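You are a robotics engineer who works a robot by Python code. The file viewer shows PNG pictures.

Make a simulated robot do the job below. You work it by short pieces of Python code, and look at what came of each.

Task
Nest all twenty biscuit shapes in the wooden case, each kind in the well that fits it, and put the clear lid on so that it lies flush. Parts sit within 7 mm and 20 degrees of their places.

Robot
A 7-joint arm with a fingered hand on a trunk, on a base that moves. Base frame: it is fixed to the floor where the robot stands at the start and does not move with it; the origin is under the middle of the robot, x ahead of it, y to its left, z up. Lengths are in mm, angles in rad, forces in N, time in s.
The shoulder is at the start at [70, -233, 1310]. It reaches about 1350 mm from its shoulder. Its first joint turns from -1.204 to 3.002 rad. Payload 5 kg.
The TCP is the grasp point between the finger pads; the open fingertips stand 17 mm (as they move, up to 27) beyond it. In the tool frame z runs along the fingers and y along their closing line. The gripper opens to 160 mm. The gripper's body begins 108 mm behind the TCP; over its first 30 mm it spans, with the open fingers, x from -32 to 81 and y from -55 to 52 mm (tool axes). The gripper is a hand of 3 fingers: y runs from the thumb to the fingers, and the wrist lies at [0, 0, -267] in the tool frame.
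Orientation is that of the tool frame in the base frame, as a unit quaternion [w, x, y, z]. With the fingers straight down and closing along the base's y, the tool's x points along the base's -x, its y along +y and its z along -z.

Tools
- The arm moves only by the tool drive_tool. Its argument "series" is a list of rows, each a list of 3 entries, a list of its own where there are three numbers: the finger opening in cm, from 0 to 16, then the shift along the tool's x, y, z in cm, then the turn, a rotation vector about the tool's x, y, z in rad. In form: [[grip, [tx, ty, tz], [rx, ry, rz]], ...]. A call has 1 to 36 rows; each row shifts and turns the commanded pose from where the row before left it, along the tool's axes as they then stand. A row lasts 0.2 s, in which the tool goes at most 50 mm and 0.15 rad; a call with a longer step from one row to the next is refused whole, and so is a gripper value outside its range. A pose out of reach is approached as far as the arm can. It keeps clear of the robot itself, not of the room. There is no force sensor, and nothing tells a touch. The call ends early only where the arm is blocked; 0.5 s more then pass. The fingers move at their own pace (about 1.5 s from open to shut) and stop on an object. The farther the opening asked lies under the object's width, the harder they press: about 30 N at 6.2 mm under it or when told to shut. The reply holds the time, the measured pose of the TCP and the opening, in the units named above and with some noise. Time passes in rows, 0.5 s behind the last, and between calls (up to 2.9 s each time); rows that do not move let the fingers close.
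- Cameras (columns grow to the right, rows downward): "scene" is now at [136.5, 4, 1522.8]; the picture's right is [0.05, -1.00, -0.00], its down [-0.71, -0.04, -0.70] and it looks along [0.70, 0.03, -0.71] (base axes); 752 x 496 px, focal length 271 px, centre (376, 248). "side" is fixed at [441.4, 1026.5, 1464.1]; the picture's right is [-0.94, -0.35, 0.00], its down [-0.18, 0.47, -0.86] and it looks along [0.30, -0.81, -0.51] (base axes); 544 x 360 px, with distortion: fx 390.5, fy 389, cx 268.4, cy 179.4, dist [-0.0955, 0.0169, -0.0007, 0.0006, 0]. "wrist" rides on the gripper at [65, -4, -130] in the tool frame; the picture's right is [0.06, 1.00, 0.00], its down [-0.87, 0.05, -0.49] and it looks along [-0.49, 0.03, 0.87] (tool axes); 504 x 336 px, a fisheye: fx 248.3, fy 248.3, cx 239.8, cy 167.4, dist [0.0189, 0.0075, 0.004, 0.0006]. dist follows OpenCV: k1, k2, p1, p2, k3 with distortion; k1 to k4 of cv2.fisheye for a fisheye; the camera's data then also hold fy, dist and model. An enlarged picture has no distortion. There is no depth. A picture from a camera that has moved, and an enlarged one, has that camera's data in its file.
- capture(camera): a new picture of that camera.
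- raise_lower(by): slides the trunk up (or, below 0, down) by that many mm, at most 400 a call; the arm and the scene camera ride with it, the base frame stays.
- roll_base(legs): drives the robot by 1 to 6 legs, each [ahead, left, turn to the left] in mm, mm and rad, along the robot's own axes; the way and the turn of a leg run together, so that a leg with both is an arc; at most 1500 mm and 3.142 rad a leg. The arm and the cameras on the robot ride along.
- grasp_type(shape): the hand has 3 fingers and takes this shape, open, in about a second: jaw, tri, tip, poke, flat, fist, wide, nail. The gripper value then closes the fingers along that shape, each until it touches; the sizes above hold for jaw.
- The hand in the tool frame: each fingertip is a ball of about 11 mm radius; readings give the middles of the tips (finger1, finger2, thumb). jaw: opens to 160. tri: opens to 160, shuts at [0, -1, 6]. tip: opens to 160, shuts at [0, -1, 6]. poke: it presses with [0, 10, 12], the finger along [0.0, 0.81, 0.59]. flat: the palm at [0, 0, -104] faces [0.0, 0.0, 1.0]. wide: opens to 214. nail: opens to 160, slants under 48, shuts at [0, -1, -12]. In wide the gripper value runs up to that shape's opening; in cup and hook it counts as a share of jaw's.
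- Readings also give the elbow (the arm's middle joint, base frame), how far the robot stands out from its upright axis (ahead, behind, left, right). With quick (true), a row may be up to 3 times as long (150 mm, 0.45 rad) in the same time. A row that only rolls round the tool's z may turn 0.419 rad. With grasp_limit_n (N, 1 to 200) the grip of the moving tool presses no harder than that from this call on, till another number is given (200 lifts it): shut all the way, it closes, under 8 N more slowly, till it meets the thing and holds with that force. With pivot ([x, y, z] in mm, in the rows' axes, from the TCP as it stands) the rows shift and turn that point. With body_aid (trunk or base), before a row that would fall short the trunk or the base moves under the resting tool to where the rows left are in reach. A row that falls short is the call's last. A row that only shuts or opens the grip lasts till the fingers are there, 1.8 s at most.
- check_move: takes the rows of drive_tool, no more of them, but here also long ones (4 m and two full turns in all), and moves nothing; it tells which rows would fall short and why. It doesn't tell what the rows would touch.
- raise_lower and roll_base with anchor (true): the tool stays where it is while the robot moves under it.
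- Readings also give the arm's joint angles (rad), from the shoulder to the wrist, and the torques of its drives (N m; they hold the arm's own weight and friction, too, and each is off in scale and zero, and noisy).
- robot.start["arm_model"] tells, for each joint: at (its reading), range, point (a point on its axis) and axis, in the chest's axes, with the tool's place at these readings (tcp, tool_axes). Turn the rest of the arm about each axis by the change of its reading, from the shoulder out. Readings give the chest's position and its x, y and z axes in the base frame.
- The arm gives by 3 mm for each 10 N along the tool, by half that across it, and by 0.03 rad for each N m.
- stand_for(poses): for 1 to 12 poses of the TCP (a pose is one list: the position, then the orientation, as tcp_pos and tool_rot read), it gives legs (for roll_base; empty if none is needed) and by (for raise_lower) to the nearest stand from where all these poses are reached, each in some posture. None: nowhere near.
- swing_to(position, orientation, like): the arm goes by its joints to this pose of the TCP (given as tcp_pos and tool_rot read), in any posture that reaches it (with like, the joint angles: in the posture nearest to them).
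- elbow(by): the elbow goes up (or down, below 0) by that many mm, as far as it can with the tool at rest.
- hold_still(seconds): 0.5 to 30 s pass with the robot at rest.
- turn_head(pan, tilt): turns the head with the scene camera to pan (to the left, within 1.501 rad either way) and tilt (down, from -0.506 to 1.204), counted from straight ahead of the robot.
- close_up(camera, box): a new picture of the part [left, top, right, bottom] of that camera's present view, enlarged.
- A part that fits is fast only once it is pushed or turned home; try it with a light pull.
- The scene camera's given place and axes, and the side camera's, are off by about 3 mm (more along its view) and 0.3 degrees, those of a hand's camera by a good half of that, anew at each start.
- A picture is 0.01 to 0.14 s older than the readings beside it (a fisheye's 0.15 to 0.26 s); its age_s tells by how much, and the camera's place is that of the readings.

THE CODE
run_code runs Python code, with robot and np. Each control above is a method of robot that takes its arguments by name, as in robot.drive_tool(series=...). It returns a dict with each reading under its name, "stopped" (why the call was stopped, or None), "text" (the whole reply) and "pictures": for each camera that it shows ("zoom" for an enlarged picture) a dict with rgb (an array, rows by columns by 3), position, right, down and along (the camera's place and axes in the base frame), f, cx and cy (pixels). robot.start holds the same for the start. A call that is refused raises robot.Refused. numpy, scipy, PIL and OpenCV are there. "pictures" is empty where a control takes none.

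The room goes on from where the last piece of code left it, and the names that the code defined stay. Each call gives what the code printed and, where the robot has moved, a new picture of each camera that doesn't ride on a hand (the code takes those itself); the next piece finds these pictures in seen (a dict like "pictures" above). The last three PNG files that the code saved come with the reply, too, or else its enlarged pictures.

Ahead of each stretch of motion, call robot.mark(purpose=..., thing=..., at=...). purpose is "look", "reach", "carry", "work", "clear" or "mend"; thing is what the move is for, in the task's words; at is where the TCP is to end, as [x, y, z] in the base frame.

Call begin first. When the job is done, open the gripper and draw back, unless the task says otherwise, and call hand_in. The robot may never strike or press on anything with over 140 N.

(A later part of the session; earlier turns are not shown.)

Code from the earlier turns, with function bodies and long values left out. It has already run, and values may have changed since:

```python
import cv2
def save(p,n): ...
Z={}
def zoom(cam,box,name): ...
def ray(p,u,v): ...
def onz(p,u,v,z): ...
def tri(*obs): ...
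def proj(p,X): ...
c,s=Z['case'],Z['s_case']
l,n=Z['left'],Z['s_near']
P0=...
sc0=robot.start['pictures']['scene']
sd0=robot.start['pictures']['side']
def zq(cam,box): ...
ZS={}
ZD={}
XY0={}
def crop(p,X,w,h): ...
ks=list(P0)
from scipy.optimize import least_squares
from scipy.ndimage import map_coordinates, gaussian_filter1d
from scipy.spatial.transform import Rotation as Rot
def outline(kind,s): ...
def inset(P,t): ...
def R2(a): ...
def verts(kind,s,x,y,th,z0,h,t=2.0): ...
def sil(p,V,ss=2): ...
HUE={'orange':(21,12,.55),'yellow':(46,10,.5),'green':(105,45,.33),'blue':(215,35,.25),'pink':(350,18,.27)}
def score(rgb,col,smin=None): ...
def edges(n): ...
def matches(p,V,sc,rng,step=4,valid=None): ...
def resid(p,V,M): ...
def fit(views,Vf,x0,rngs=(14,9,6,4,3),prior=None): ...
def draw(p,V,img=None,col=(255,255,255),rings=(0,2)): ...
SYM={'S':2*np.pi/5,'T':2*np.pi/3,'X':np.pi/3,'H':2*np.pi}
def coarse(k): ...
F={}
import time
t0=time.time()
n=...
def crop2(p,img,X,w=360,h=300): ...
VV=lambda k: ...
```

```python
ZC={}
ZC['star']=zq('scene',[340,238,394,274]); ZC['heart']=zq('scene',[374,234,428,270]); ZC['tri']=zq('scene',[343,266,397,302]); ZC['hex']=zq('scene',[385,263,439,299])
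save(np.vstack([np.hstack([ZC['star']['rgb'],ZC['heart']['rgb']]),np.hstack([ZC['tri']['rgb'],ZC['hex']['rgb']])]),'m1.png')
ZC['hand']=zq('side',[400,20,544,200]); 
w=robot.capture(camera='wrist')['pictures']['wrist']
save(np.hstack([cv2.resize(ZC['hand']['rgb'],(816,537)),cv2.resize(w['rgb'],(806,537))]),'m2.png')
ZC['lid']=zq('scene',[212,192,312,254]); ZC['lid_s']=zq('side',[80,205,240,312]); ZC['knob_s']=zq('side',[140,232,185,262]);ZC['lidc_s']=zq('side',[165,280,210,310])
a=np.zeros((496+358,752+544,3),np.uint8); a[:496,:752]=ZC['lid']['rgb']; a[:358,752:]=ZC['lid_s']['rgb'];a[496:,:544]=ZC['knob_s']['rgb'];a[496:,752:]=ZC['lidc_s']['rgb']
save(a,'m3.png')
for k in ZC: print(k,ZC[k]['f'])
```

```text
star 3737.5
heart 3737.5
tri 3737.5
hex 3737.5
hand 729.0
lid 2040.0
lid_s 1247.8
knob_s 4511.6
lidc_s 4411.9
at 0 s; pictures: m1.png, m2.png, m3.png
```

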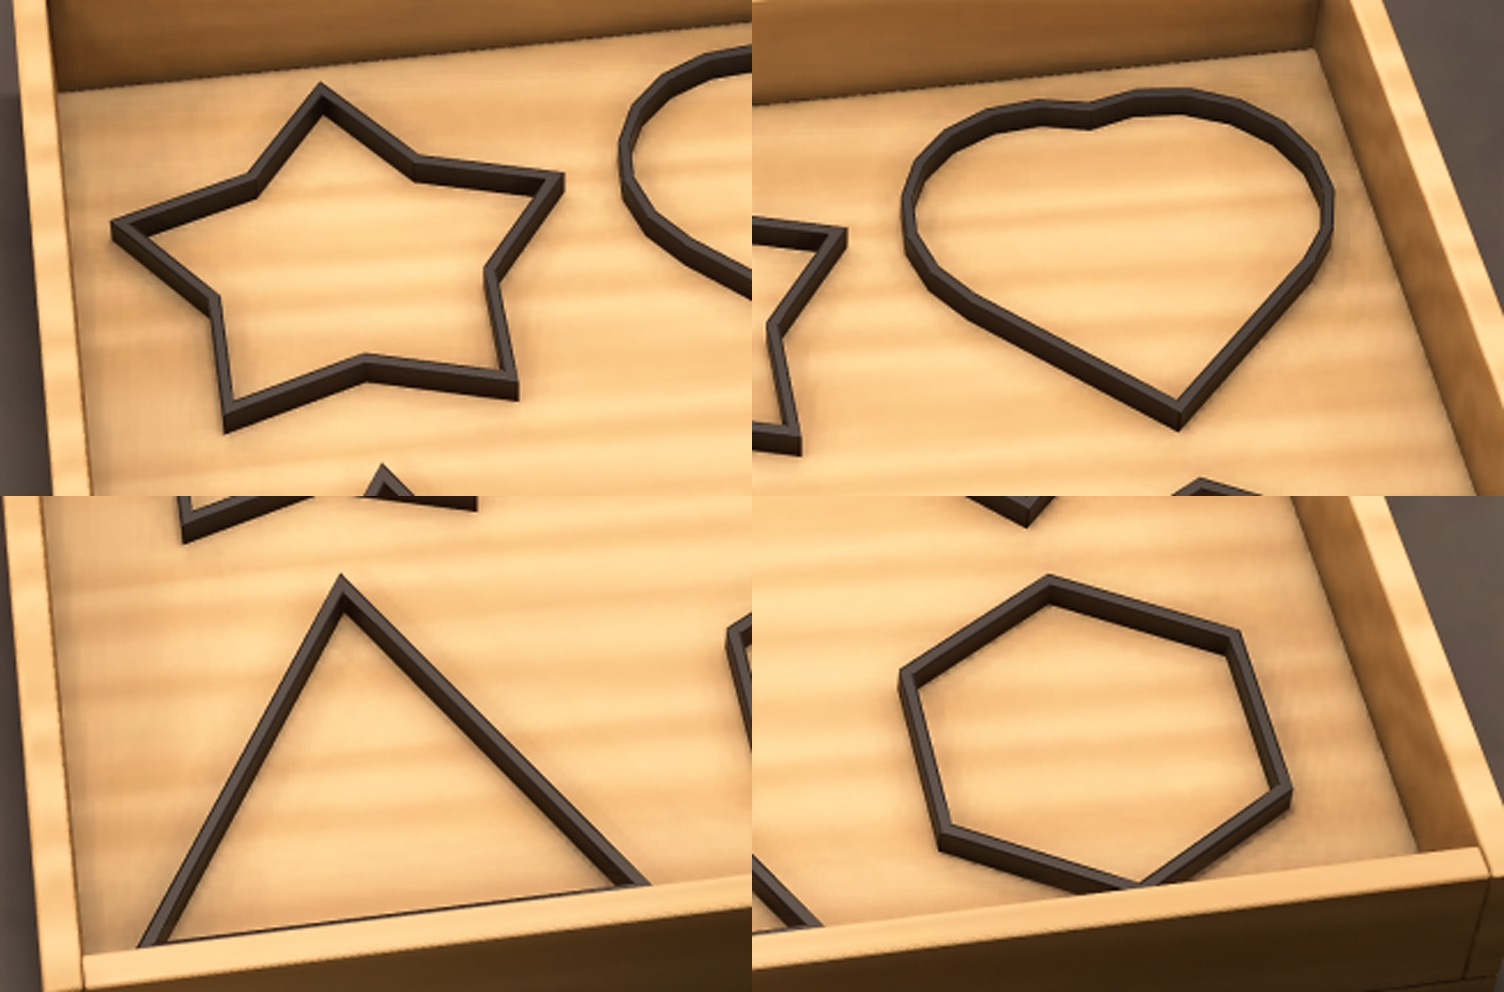

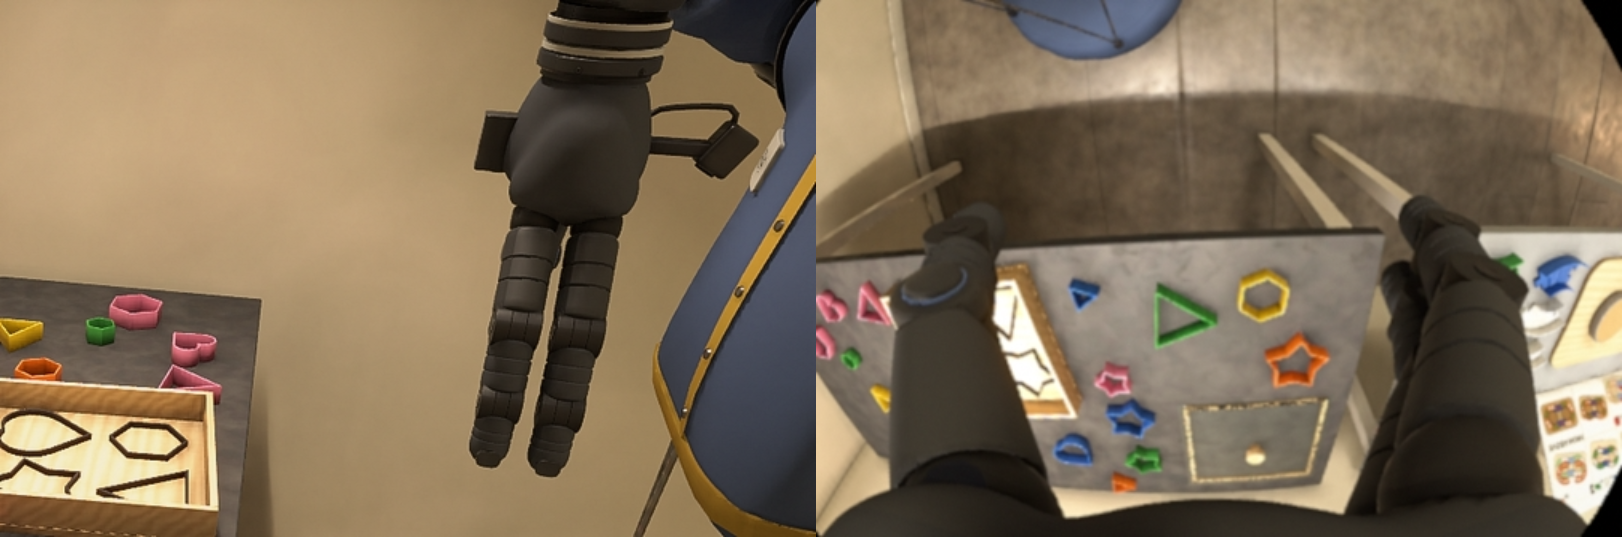

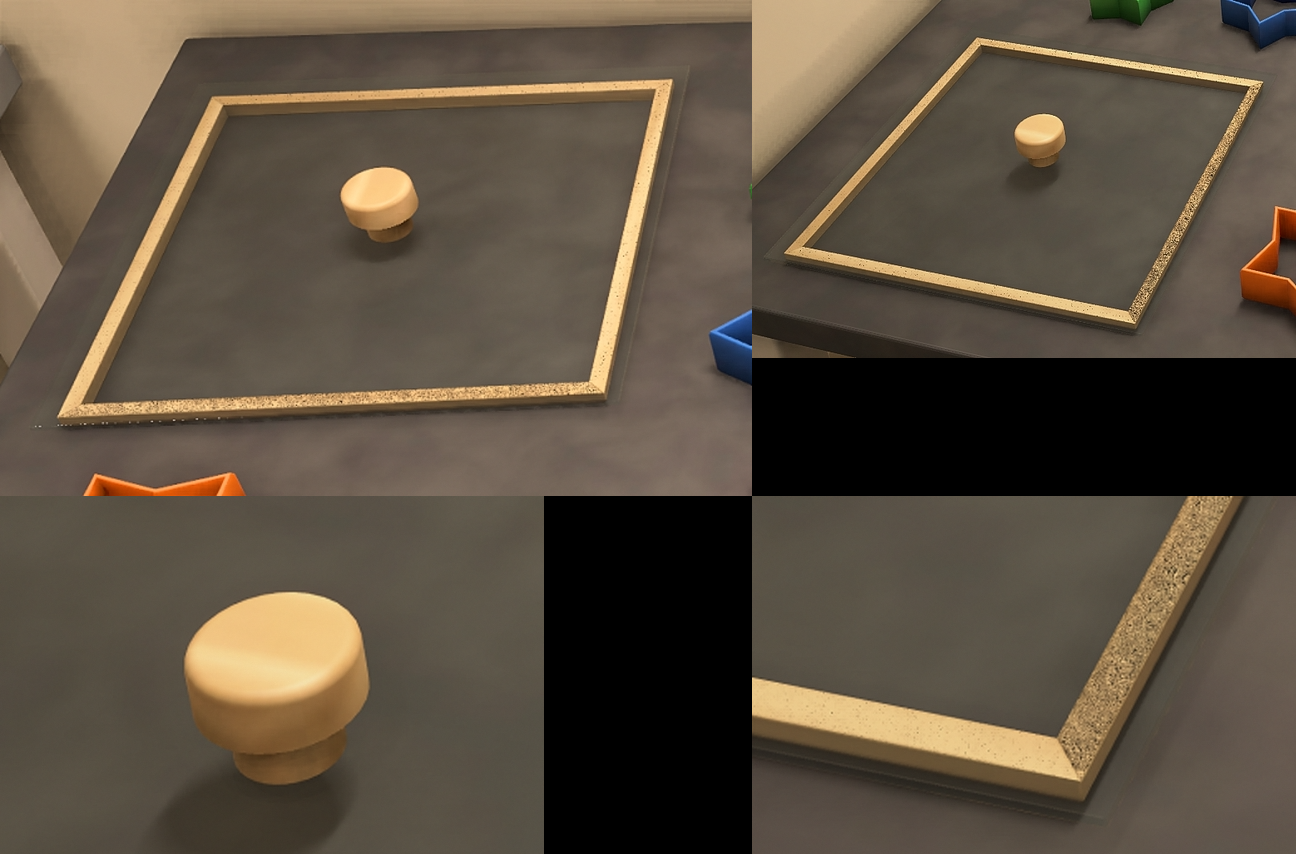

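```python
def matches(p,V,sc,rng,step=4,valid=None):
    n=len(V)//4; E=edges(n); uv=proj(p,V); m=sil(p,V); H,W=sc.shape
    I=[];T=[]
    for a,b in E:
        L=np.linalg.norm(uv[a]-uv[b]); k=int(min(L,600)/step)
        for t in (np.arange(k)+.5)/max(k,1): I.append((a,b));T.append(t)
    I=np.array(I);T=np.array(T)[:,None]
    X=V[I[:,0]]*(1-T)+V[I[:,1]]*T; q=proj(p,X); d=proj(p,X+.001*(V[I[:,1]]-V[I[:,0]]))-q; d/=np.linalg.norm(d,axis=1)[:,None]; N=np.c_[-d[:,1],d[:,0]]
    g=lambda w:map_coordinates(m,[(w[:,1]+.5)*2-.5,(w[:,0]+.5)*2-.5],order=0)
    A=g(q+1.2*N);B=g(q-1.2*N); ok=(A!=B)&(q[:,0]>3)&(q[:,0]<W-4)&(q[:,1]>3)&(q[:,1]<H-4)
    N[A>B]*=-1; I,T,q,N=I[ok],T[ok],q[ok],N[ok]
    s=np.arange(-rng-2,rng+2.01,.5); w=q[:,None]+s[None,:,None]*N[:,None]
    pr=map_coordinates(sc,[w[...,1],w[...,0]],order=1,mode='nearest'); gr=-gaussian_filter1d(pr,1.6,axis=1,order=1,mode='nearest')
    gw=gr*(1-.4*(s/(rng+2))**2); k=np.clip(gw.argmax(1),1,len(s)-2); r=np.arange(len(k))
    y0,y1,y2=gr[r,k-1],gr[r,k],gr[r,k+1]; off=s[k]+.5*np.clip(.5*(y0-y2)/(y0-2*y1+y2-1e-9),-1,1)
    ok=(y1>.06)&(np.abs(off)<rng+1); tq=q+off[:,None]*N
    if rng<=4: # refine on the raw colour gradient
        s=np.arange(-6,6.01,.5); w=tq[:,None]+s[None,:,None]*N[:,None]
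        pr=np.stack([map_coordinates(p['rgb'][...,c].astype(np.float32),[w[...,1],w[...,0]],order=1,mode='nearest') for c in range(3)],-1)
        gm=np.linalg.norm(gaussian_filter1d(pr,1.2,axis=1,order=1,mode='nearest'),axis=2); gw=gm*((s>=-3)&(s<=2))
        k=np.clip(gw.argmax(1),1,len(s)-2); y0,y1,y2=gm[r,k-1],gm[r,k],gm[r,k+1]
        tq=tq+(s[k]+.5*np.clip(.5*(y0-y2)/(y0-2*y1+y2-1e-9),-1,1))[:,None]*N
    if valid is not None:
        o=tq+4*N; ok&=map_coordinates(valid,[o[:,1],o[:,0]],order=0,mode='nearest')>0
    return I[ok],T[ok],tq[ok],N[ok]
HUE['pink']=(348,13,.3)
F['S_pink']=np.array([739,218,1.1,25,30.5,19]); F['H_yellow']=np.array([975,-25,3.87,25,15,34,63]);F['T_pink']=np.array([637,-220,1.02,25,47.]);F['X_yellow']=np.array([570,428,.15,25,35.])
tip=onz(ZS['H_yellow'],*(proj(ZS['H_yellow'],XY0['H_yellow'])[0]+[278-180,494-450]),878); nt=onz(ZS['H_yellow'],*(proj(ZS['H_yellow'],XY0['H_yellow'])[0]+[130-180,404-450]),878)
d=tip-nt; F['H_yellow'][:3]=[*(tip-63*d/np.linalg.norm(d))[:2],np.arctan2(d[1],d[0])]
FD={}
for k in ks:
    kind,col=k.split('_'); x=F[k].copy(); x[3]=25
    Vf=lambda q:verts(kind,q[4:],q[0],q[1],q[2],853,q[3],1.6)
    x,e,n,_=fit([(ZS[k],score(ZS[k]['rgb'],col))],Vf,x,rngs=(14,12,9,6,4,3),prior=lambda y:[(y[3]-25)*2])
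    F[k]=x
    x2,e2,n2,_=fit([(ZD[k],score(ZD[k]['rgb'],col))],Vf,x,rngs=(14,12,9,6,4,3),prior=lambda y:[(y[3]-25)*2]); FD[k]=x2
    print(k,x,round(e,2),n,'|',x2-x,round(e2,2),n2)
save(np.vstack([np.hstack([crop2(ZS[k],draw(ZS[k],VV(k)),XY0[k]) for k in ks[i*5:i*5+5]]) for i in range(4)]),'m1.png')
```

```text
S_orange [684.97 497.97   0.69  25.78  51.18  30.65] 0.45 328 | [-3.58 -0.22 -0.   -0.32 -0.66  0.13] 0.44 408
S_blue [834.68 240.34   0.48  25.74  44.16  26.51] 0.34 229 | [-4.12  1.52 -0.   -0.1  -0.12 -0.15] 0.43 226
S_green [962.33 261.44   1.07  25.8   37.4   22.4 ] 0.28 167 | [-4.96  1.99  0.   -0.06 -0.06 -0.11] 0.44 171
S_pink [738.46 220.     1.04  23.48  30.7   18.1 ] 0.61 164 | [-3.09  0.48 -0.    1.46 -0.07  0.2 ] 0.47 136
S_yellow [1098.48 -161.57    0.53   24.24   23.95   14.76] 0.22 83 | [-7.18  4.11 -0.    1.2  -0.02 -0.34] 0.15 66
H_yellow [962.7  -29.02  -2.31  25.82  15.15  33.71  63.59] 0.36 241 | [-4.14  2.99 -0.    0.07 -0.49 -0.04 -0.06] 0.2 196
H_orange [1019.47 -328.58    1.04   25.94   14.24   30.34   57.93] 0.31 216 | [-5.04  4.33  0.    0.07  1.03 -0.97  0.47] 0.27 151
H_blue [948.29 116.38   0.82  25.92  15.03  25.8   51.55] 0.22 217 | [-4.78  2.08  0.01 -0.18  0.03 -0.28  0.93] 0.31 183
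H_green [ 979.36 -180.03    2.91   25.89   15.26   21.71   45.9 ] 0.18 193 | [-4.36  3.34  0.   -0.15 -0.15 -0.09  0.6 ] 0.18 101
H_pink [ 649.   -343.29    5.68   23.61   15.14   17.65   40.06] 0.34 220 | [-2.07  1.72  0.    1.94 -0.37  0.69  0.31] 0.22 107
T_green [609.07 315.51   1.56  25.82  54.68] 0.11 320 | [-2.61  0.45  0.01 -0.02 -0.08] 0.23 275
T_pink [ 639.75 -218.86    1.02   24.48   45.52] 0.32 216 | [-2.93  0.38 -0.    1.4   1.82] 0.08 71
T_yellow [ 893.82 -315.94    1.68   25.9    38.81] 0.16 148 | [-3.58  2.49  0.01 -0.63  0.99] 0.13 92
T_blue [578.85 187.26   1.81  25.44  23.07] 0.27 121 | [-2.73 -0.55  0.   -2.19  0.72] 0.11 89
T_orange [1065.66  206.86    1.56   25.04   31.82] 0.16 96 | [-6.26  1.85 -0.    0.01 -0.2 ] 0.2 102
X_pink [ 755.3  -452.64    0.56   26.02   39.72] 0.19 264 | [-2.5   3.33  0.   -0.02  0.03] 0.13 87
X_yellow [566.44 428.42   0.    23.41  35.  ] 0.71 181 | [-3.12 -0.1  -0.02  2.07 -0.09] 0.36 261
X_orange [ 821.83 -194.68    0.54   25.88   30.43] 0.14 157 | [-3.14  1.59 -0.   -0.88  0.39] 0.15 48
X_green [ 785.01 -363.96    0.91   25.68   21.31] 0.26 115 | [-3.03  2.33 -0.   -0.26  0.46] 0.18 65
X_blue [1080.84  -27.77    0.17   25.82   26.02] 0.24 98 | [-5.2   2.84 -0.01 -0.38  0.09] 0.17 78
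at 0 s; pictures: m1.png
```

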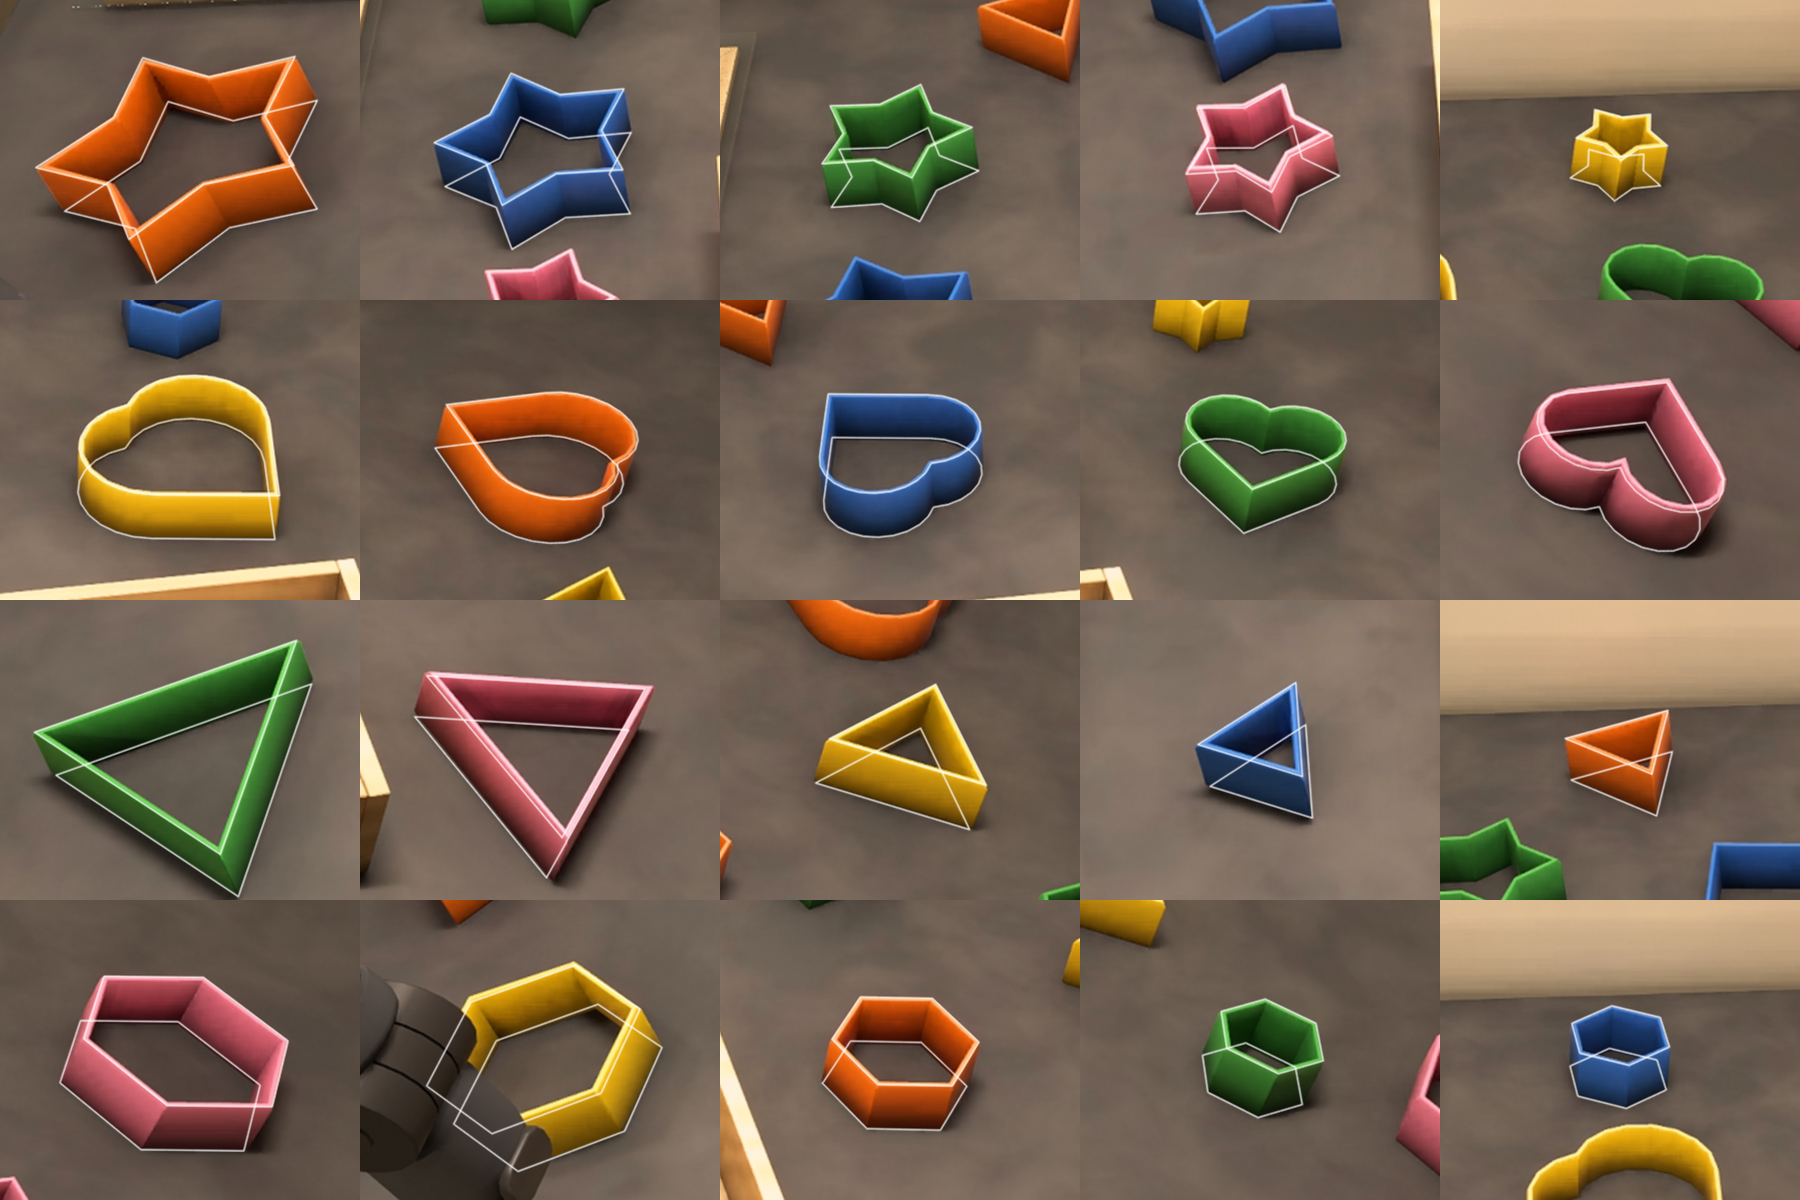

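```python
ORD={'S':['orange','blue','green','pink','yellow'],'H':['yellow','orange','blue','green','pink'],'T':['green','pink','yellow','orange','blue'],'X':['pink','yellow','orange','green','blue']}
def size(kind,i): # i=0 is the largest; steps of 4 mm per wall
    return {'S':[50.8-6.8*i,30.45-4.08*i],'T':[54.5-8*i],'X':[39.5-4.62*i],'H':[15.1,33.5-4*i,63.1-5.8*i]}[kind]
def SZ(k): return size(k[0],ORD[k[0]].index(k[2:]))
def dark(rgb):
    g=cv2.GaussianBlur(rgb.astype(np.float32),(0,0),.7)[...,0]; return np.clip((175-g)/70,0,1)
cs=zq('scene',[335,225,445,305]); sdz=zq('side',[262,146,356,200])
W0={}
for kind,pts,key in [('S',[(321,84),(111,221),(565,174),(225,412),(519,380)],'star'),('X',[(297,79),(489,135),(540,291),(388,398),(187,333),(147,175)],'hex'),('T',[(341,78),(135,458),(660,392)],'tri'),('H',[(427,411),(338,104)],'heart')]:
    Q=np.array([onz(ZC[key],u,v,868) for u,v in pts])[:,:2]; c=Q.mean(0); d=Q[0]-c; th=np.arctan2(d[1],d[0])
    if kind=='H': c=Q[0]-71*d/np.linalg.norm(d)
    Vf=lambda q:verts(kind,q[5:],q[0],q[1],q[2],861,q[3],q[4])
    x,e,n,_=fit([(ZC[key],dark(ZC[key]['rgb']))],Vf,[*c,th,7,3,*size(kind,-1.3)],rngs=(14,12,9,6,4,3))
    W0[kind]=x; print(kind,x,np.degrees(x[2]),e,n,size(kind,0)); ZC[key+'_d']=draw(ZC[key],Vf(x),rings=(0,1))
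save(np.vstack([np.hstack([ZC['star_d'],ZC['heart_d']]),np.hstack([ZC['tri_d'],ZC['hex_d']])]),'m1.png')
def ortho(p,x0,x1,y0,y1,z,s=4):
    xs=np.arange(x1,x0,-1/s); ys=np.arange(y1,y0,-1/s); X,Y=np.meshgrid(xs,ys,indexing='ij')
    uv=proj(p,np.c_[X.ravel(),Y.ravel(),np.full(X.size,z)]).reshape(*X.shape,2).astype(np.float32)
    return cv2.remap(p['rgb'],uv[...,0],uv[...,1],cv2.INTER_CUBIC)
save(ortho(cs,520,880,-180,180,901,3),'m2.png')
save(cv2.resize(cs['rgb'],None,fx=2,fy=2,interpolation=cv2.INTER_CUBIC),'m3.png')
```

```text
S [742.58  70.82   0.2    6.81   3.12  58.49  36.17] 11.196810024919865 0.15970623750928983 646 [50.8, 30.45]
X [651.1  -72.21   0.2    6.95   3.03  45.27] 11.216171545458764 0.14918624894357446 484 [39.5]
T [614.56  45.45   0.2    6.85   3.05  64.35] 11.223708233654325 0.13812454515694672 514 [54.5]
H [782.96 -46.07  -2.95   6.98   2.99  15.06  38.57  69.63] -168.7860671000264 0.22126074715562016 555 [15.1, 33.5, 63.1]
at 0 s; pictures: m1.png, m2.png, m3.png
```

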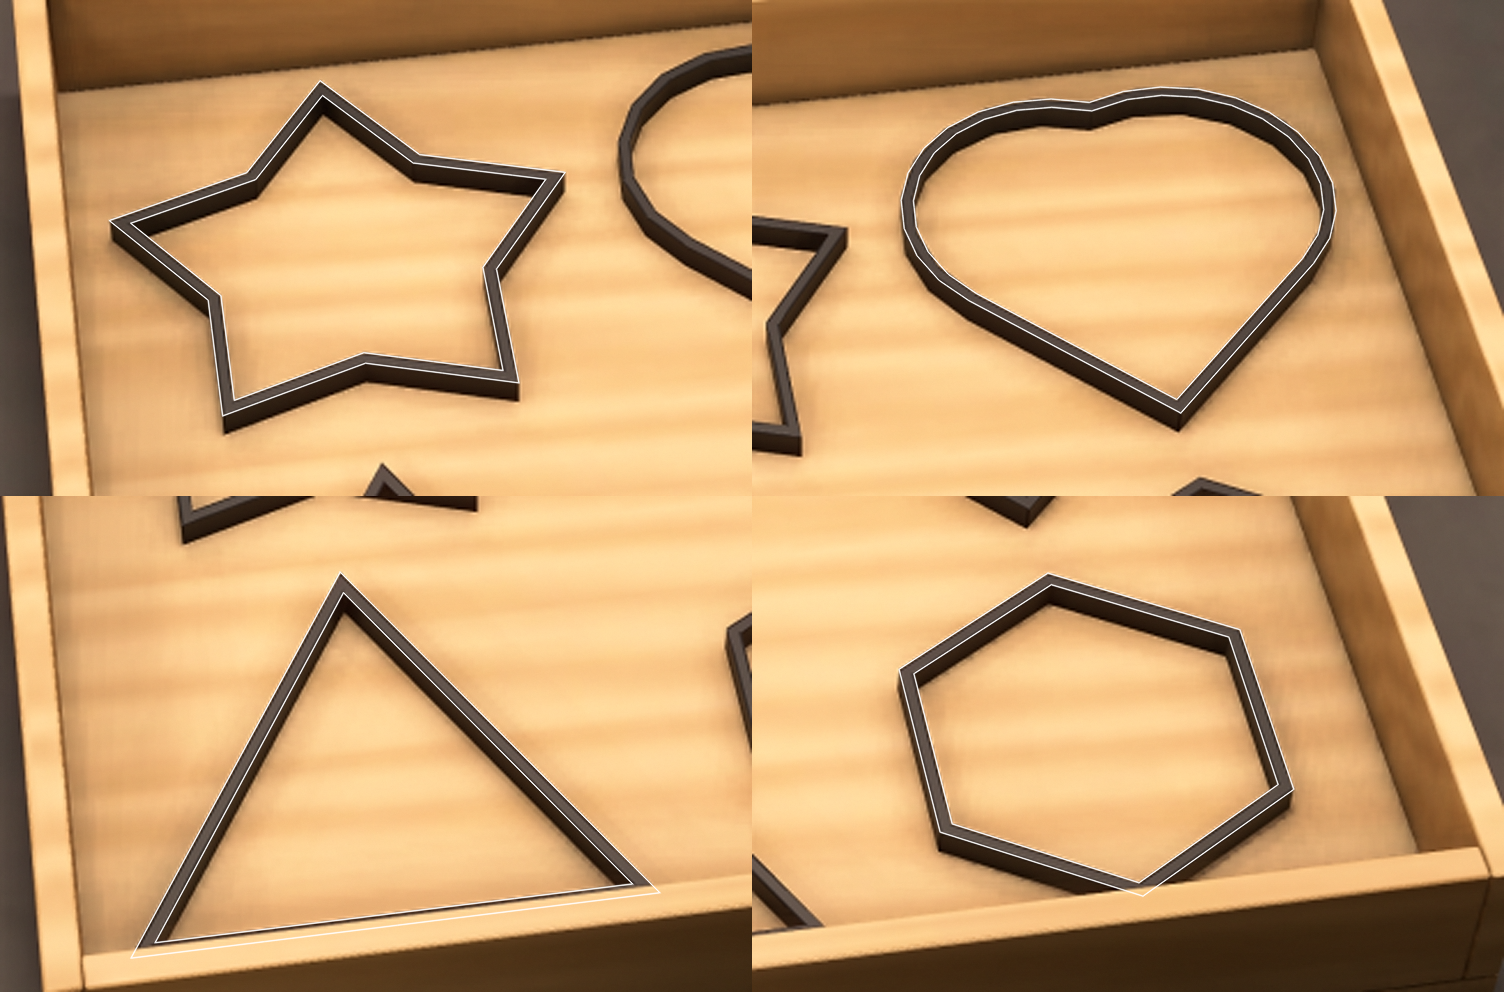

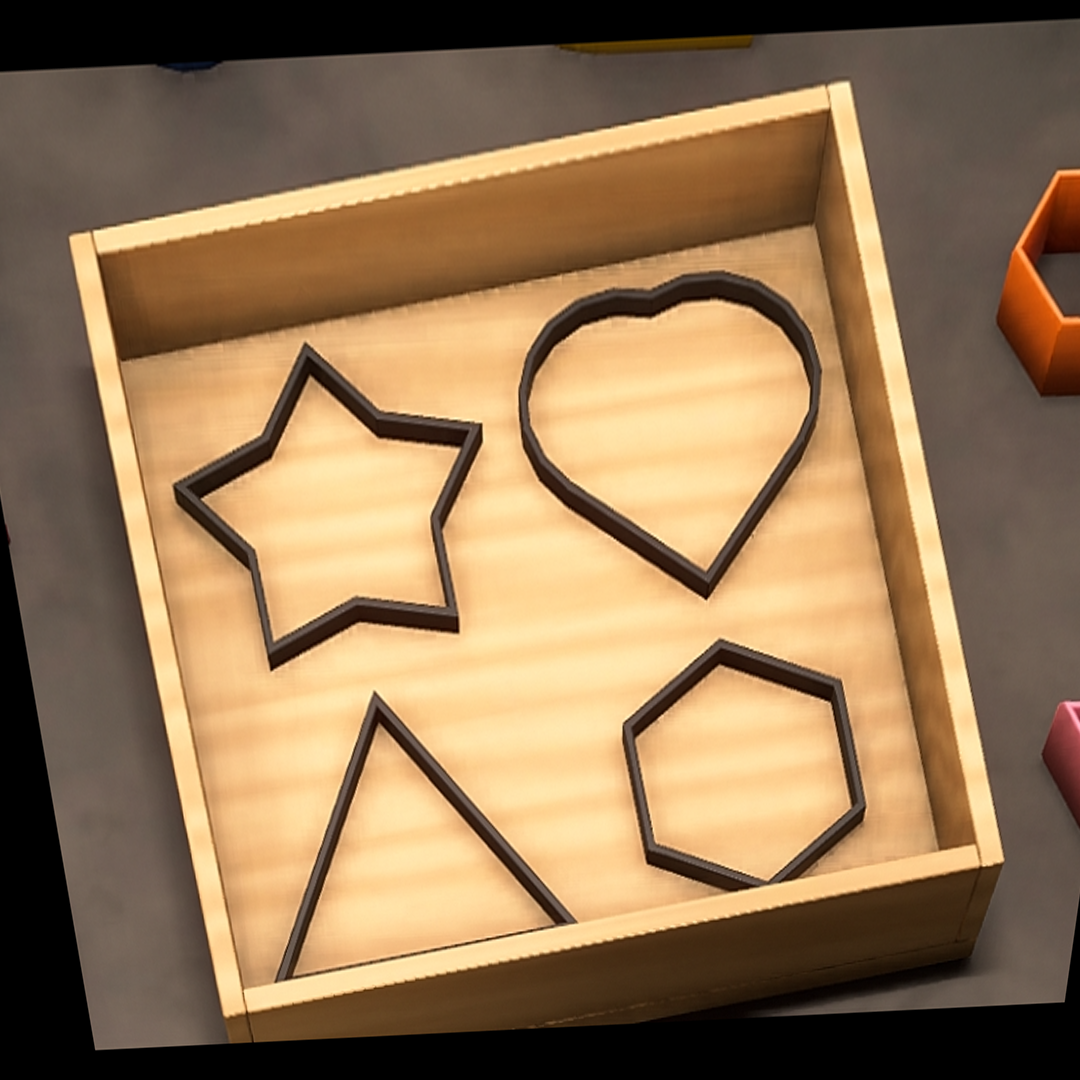

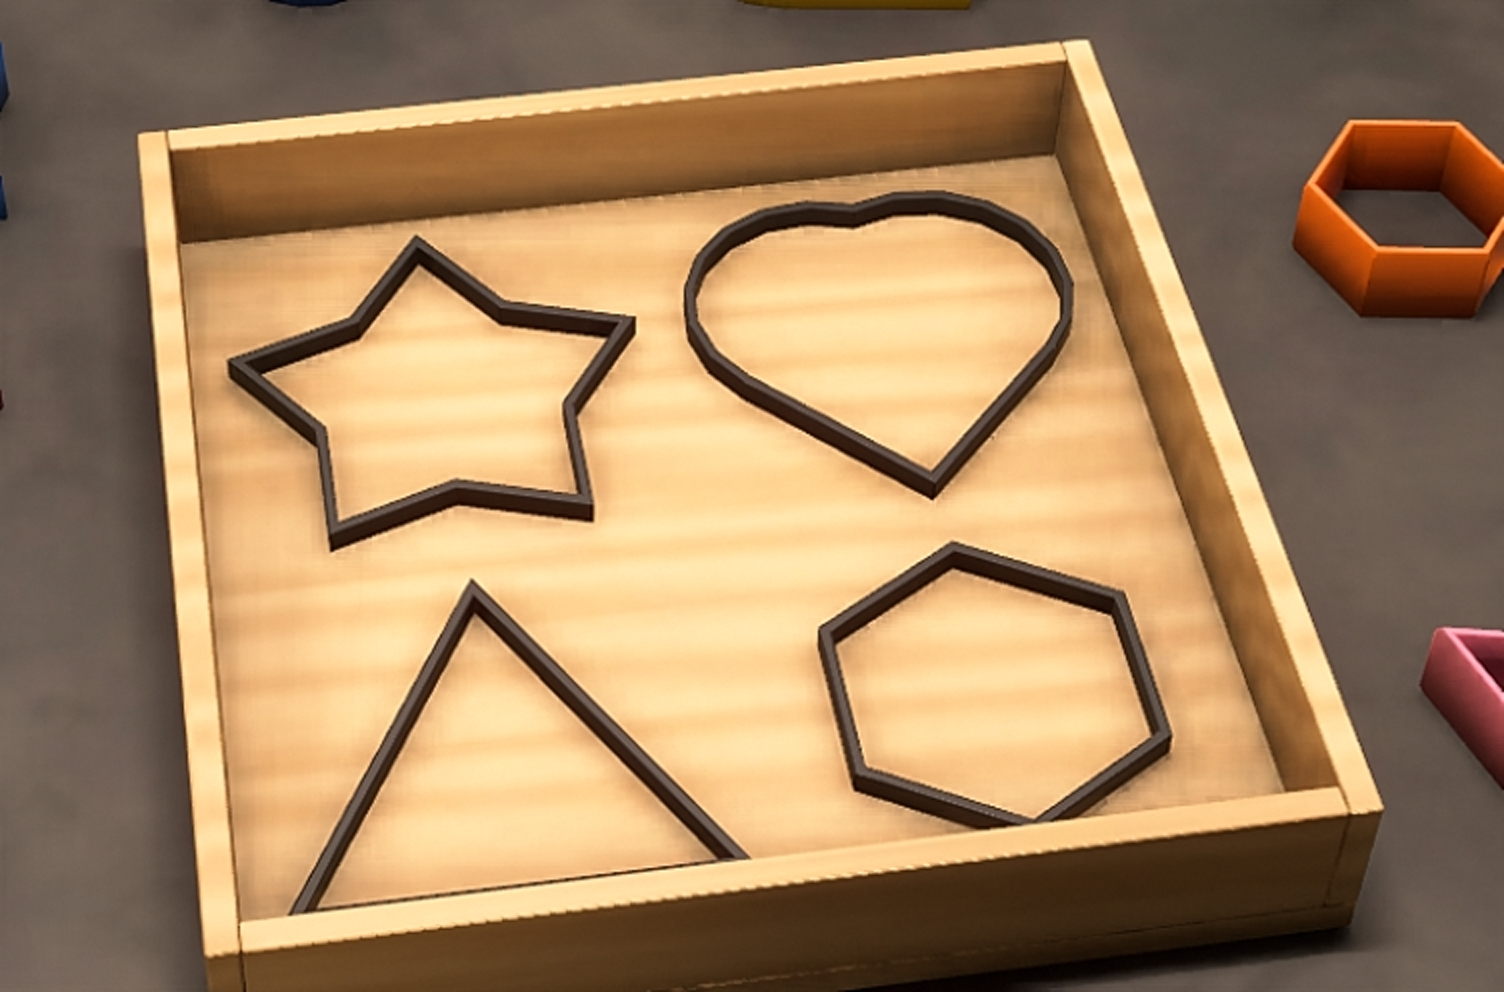

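```python
for kind,key in [('X','hex'),('H','heart')]:
    Vf=lambda q:verts(kind,W0[kind][5:],q[0],q[1],q[2],q[3],7,3)
    for z in (861,866):
        X=onz(ZC[key],*proj(ZC[key],[*W0[kind][:2],861])[0],z)
        x,e,n,_=fit([(ZC[key],dark(ZC[key]['rgb'])),(sdz,dark(sdz['rgb']))],Vf,[*X[:2],W0[kind][2],z],rngs=(14,12,9,6,4,3)); print(kind,x,e,n)
for k in ['X_orange','H_yellow','T_blue','S_blue','X_blue','X_pink','S_orange']:
    Vf=lambda q:verts(k[0],SZ(k),q[0],q[1],q[2],q[3],25.5,1.6)
    x,e,n,_=fit([(ZS[k],score(ZS[k]['rgb'],k[2:])),(ZD[k],score(ZD[k]['rgb'],k[2:]))],Vf,[*F[k][:3],853],rngs=(14,12,9,6,4,3)); print(k,x,e)
save(cv2.resize(sdz['rgb'],None,fx=2.5,fy=2.5,interpolation=cv2.INTER_CUBIC),'m1.png')
def Rpsi(psi): # tool down, tool y at heading psi+90deg
    return Rot.from_euler('z',psi).as_matrix()@np.diag([-1.,1,-1])
def quat(R):
    q=Rot.from_matrix(R).as_quat(); return [float(q[3]),*map(float,q[:3])]
def q2R(q): return Rot.from_quat([q[1],q[2],q[3],q[0]]).as_matrix()
poses=[[*map(float,F[k][:2]),880.,*quat(Rpsi(0))] for k in ['S_orange','S_yellow','T_orange','X_pink','X_yellow','H_orange','T_blue','H_pink']]+[[909,467,890,*quat(Rpsi(0))],[909,467,960,*quat(Rpsi(0))],[1066,207,950,*quat(Rpsi(0))]]
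print(robot.stand_for(poses=poses))
for u,v in [(167,327),(593,309),(510,187),(238,193)]: print(onz(sc0,u,v,853))
```

```text
X [650.68 -72.15   0.2  861.49] 0.2489568719599004 633
X [650.68 -72.15   0.2  861.49] 0.24895695619357489 633
H [782.16 -46.    -2.95 861.84] 0.395661164910045 709
H [782.16 -46.    -2.95 861.84] 0.39566129744317524 709
X_orange [ 822.02 -194.74    0.54  852.96] 0.5133671562391455
H_yellow [964.26 -28.68  -2.31 851.66] 0.757997141110551
T_blue [577.82 187.32   1.81 854.24] 0.5473123010821883
S_blue [830.87 241.27   0.47 852.59] 0.5077324171882119
X_blue [1075.79  -22.93    0.19  856.05] 1.3587904310748815
X_pink [ 756.36 -453.51    0.56  852.06] 0.8867029697507841
S_orange [680.89 499.07   0.69 854.43] 0.7352071833469354
{'stopped': None, 'text': 'legs: [[225.0, 150.0, 0.0]]\nby: 0.0', 'legs': [[225.0, 150.0, 0.0]], 'by': 0.0, 'pictures': {}}
[470.11 584.57 853.  ]
[ 584.04 -590.34  853.  ]
[1207.53 -540.74  853.  ]
[1101.79  651.17  853.  ]
at 0 s; pictures: scene, side, m1.png
```

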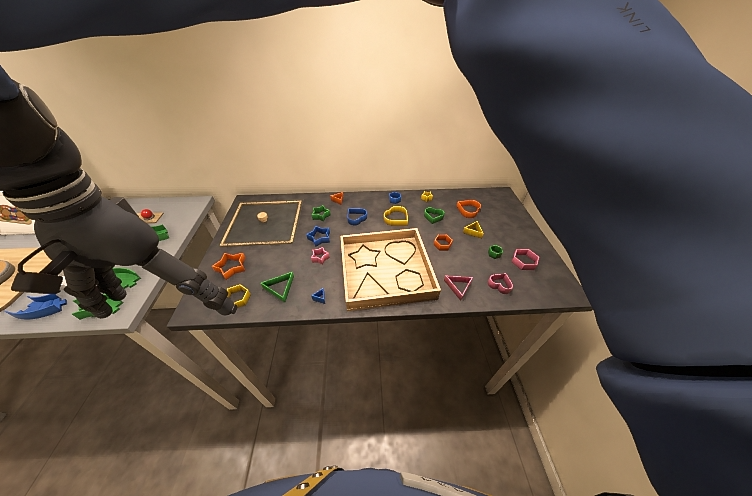

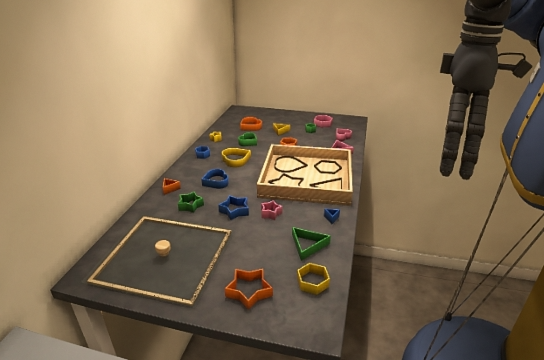

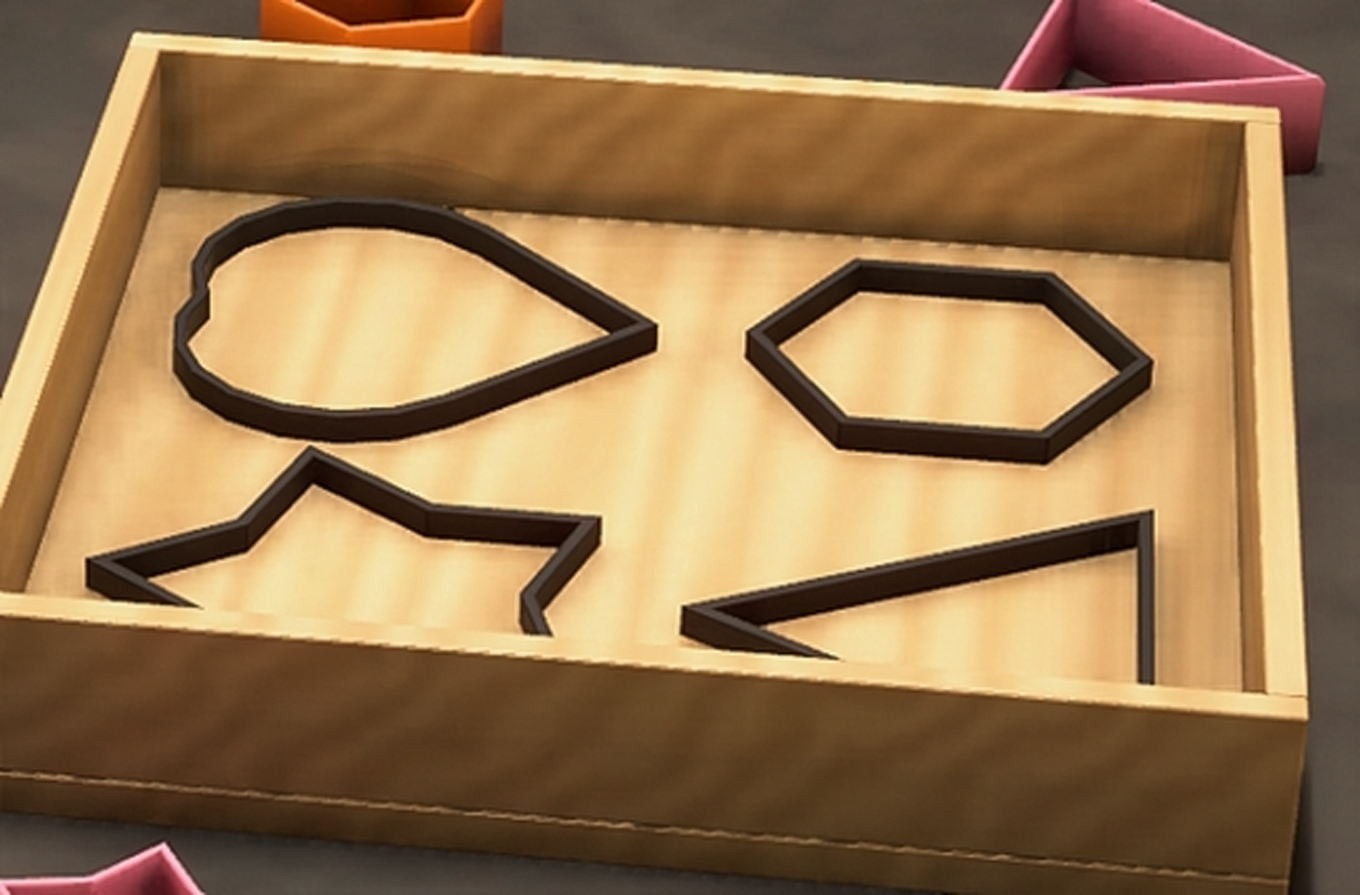

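```python
def casepts(q):
    x,y,th,ho,hi,zt,zf=q; f=lambda h,a,b,z:[*(R2(th)@[a*h,b*h]+[x,y]),z]
    return np.array([f(ho,1,1,zt),f(ho,1,-1,zt),f(ho,-1,-1,zt),f(ho,-1,1,zt),f(hi,1,1,zt),f(hi,1,-1,zt),f(hi,-1,-1,zt),f(hi,-1,1,zt),f(hi,1,1,zf),f(hi,1,-1,zf),f(ho,-1,-1,853)])
ob=(np.array([(137,133),(1088,40),(1384,806),(204,953),(170,151),(1066,61),(1338,787),(241,923),(181,243),(1056,154),(1349,929)])+.5)/2-.5
r=least_squares(lambda q:np.r_[(proj(cs,casepts(q))-ob).ravel(),10*(q[6]-861)],[697,1,.195,132,124,898,861]); CASE=r.x; print(CASE,np.abs(r.fun).max())
for k in 'SHTX': print(k,R2(-CASE[2])@(W0[k][:2]-CASE[:2]))
AM=robot.start['arm_model']; AP=np.array(AM['point']);AA=np.array(AM['axis']);AA/=np.linalg.norm(AA,axis=1)[:,None];Q0=np.array(AM['at']);RG=np.array(AM['range'])
def fk(q):
    R=np.eye(3);t=np.zeros(3);ax=[];pt=[]
    for i in range(7):
        ax.append(R@AA[i]);pt.append(R@AP[i]+t)
        Ri=Rot.from_rotvec(AA[i]*(q[i]-Q0[i])).as_matrix(); t=t+R@(AP[i]-Ri@AP[i]); R=R@Ri
    return R@np.array(AM['tcp'])+t,R@np.array(AM['tool_axes']).T,np.array(ax),np.array(pt)
def ik(p,R,q0,w=.02):
    mid=RG.mean(1);half=(RG[:,1]-RG[:,0])/2
    def f(q):
        t,Rt,_,_=fk(q); return np.r_[(t-p)/10,Rot.from_matrix(Rt@R.T).as_rotvec()*30,.3*((q-mid)/half)[:6]**4,w*(q-q0)]
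    r=least_squares(f,np.clip(q0,RG[:,0]+.01,RG[:,1]-.01),bounds=(RG[:,0],RG[:,1]),max_nfev=40); return r.x,np.linalg.norm(r.fun[:6])
tg={'lid':(909,467,900),'Tor':(1066,207,940),'Sy':(1098,-161,880),'Xp':(755,-453,880),'Xy':(566,428,940),'Tw':(614,45,940),'Xw':(651,-72,900),'Hw':(783,-46,900),'Tp':(640,-219,940)}
for b in [(150,150,0),(150,150,100),(180,220,60)]:
    print(b)
    for n,p in tg.items():
        q,e=ik(np.array(p)-[4.4+b[0],b[1],1310+b[2]],Rpsi(np.pi),np.r_[Q0[:6],0]); print('  ',n,q,round(e,2),fk(q)[3][3]+[4.4+b[0],b[1],1310+b[2]])
```

```text
[699.88   1.21   0.19 133.22 125.35 897.95 861.04] 3.263014991148907
S [55.37 60.03]
H [ 72.35 -62.47]
T [-75.15  59.92]
X [-62.07 -62.59]
(150, 150, 0)
   lid [ 1.76 -0.25 -2.02  1.2  -1.17  0.35 -1.66] 0.01 [ 747.91   90.03 1398.63]
   Tor [ 1.82  0.06 -2.13  1.17 -1.15  0.44 -2.  ] 0.0 [ 769.29  -82.95 1431.97]
   Sy [ 1.74  0.5  -2.13  1.18 -1.18  0.32 -2.44] 0.0 [ 723.36 -325.24 1377.69]
   Xp [ 1.87  1.34 -2.09  1.87 -1.34 -0.   -2.63] 0.0 [ 377.12 -622.73 1340.04]
   Xy [ 1.92 -0.23 -1.86  2.01 -1.09  0.16 -0.92] 0.0 [ 728.79   78.89 1487.67]
   Tw [ 1.97  0.51 -2.08  2.47 -1.11 -0.02 -1.27] 0.01 [ 693.67 -328.04 1490.07]
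   Xw [ 1.89  0.8  -2.14  2.41 -1.18 -0.09 -1.61] 0.0 [ 618.71 -463.68 1423.75]
   Hw [ 1.88  0.69 -2.11  2.11 -1.16  0.03 -1.78] 0.0 [ 657.21 -416.65 1429.66]
   Tp [ 2.06  1.16 -2.21  2.41 -1.31 -0.   -1.95] 0.01 [ 453.03 -585.36 1411.43]
(150, 150, 100)
   lid [ 1.59 -0.26 -2.    1.1  -1.18  0.21 -1.74] 0.01 [ 753.59   94.76 1407.05]
   Tor [ 1.67  0.05 -2.09  1.1  -1.15  0.32 -2.05] 0.0 [ 781.14  -80.97 1449.62]
   Sy [ 1.58  0.49 -2.04  1.09 -1.15  0.22 -2.5 ] 0.0 [ 731.05 -317.93 1398.79]
   Xp [ 1.53  1.32 -1.9   1.8  -1.21 -0.09 -2.67] 0.0 [ 393.13 -618.26 1391.66]
   Xy [ 1.72 -0.25 -1.94  1.95 -1.14 -0.01 -0.98] 0.0 [ 751.74   87.78 1477.32]
   Tw [ 1.75  0.5  -2.12  2.39 -1.13 -0.22 -1.34] 0.0 [ 723.4  -323.48 1483.47]
   Xw [ 1.65  0.8  -2.11  2.32 -1.17 -0.27 -1.7 ] 0.0 [ 634.01 -463.75 1426.8 ]
   Hw [ 1.67  0.69 -2.07  2.03 -1.14 -0.12 -1.85] 0.0 [ 672.71 -415.88 1439.72]
   Tp [ 1.75  1.16 -2.1   2.33 -1.25 -0.2  -2.02] 0.0 [ 472.39 -585.38 1437.08]
(180, 220, 60)
   lid [ 1.7  -0.12 -2.02  1.4  -1.13  0.21 -1.61] 0.0 [ 800.58   86.9  1427.69]
   Tor [ 1.76  0.2  -2.1   1.33 -1.14  0.3  -2.  ] 0.0 [ 799.95  -94.05 1456.94]
   Sy [ 1.65  0.62 -2.07  1.21 -1.17  0.22 -2.52] 0.0 [ 726.17 -311.87 1393.1 ]
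   Xp [ 1.58  1.43 -1.88  1.78 -1.29 -0.06 -2.8 ] 0.0 [ 362.33 -564.52 1361.24]
   Xy [ 1.82 -0.17 -1.93  2.15 -1.1  -0.01 -0.87] 0.0 [ 783.41  116.53 1493.48]
   Tw [ 1.94  0.6  -2.28  2.51 -1.03 -0.19 -1.39] 0.37 [ 705.36 -307.5  1520.77]
   Xw [ 1.75  0.99 -2.13  2.41 -1.22 -0.23 -1.79] 0.01 [ 583.62 -464.45 1410.73]
   Hw [ 1.76  0.85 -2.1   2.14 -1.18 -0.1  -1.9 ] 0.0 [ 642.88 -412.01 1426.37]
   Tp [ 1.86  1.36 -2.11  2.37 -1.35 -0.13 -2.16] 0.01 [ 397.97 -555.54 1395.6 ]
at 0 s; pictures: none, as the robot has not moved
```

```python
p=zq('scene',[440,290,640,496]); p2=zq('side',[200,60,544,360])
save(p,'m1.png');save(p2,'m2.png')
for u,v in [(516,385),(535,430),(565,494)]: print(onz(sc0,u,v,0))
for u,v in [(358,262),(400,270),(460,282)]: print(onz(sd0,u,v,0))
print(onz(sd0,232,105,853),onz(sd0,367,116,853))
```

```text
[ 661.91 -707.34    0.  ]
[ 462.83 -734.81    0.  ]
[ 239.56 -778.08    0.  ]
[ 539.61 -642.42    0.  ]
[ 314.71 -654.9     0.  ]
[   5.73 -665.52    0.  ]
[1200.84 -529.97  853.  ] [ 595.28 -609.38  853.  ]
at 0 s; pictures: m1.png, m2.png
```

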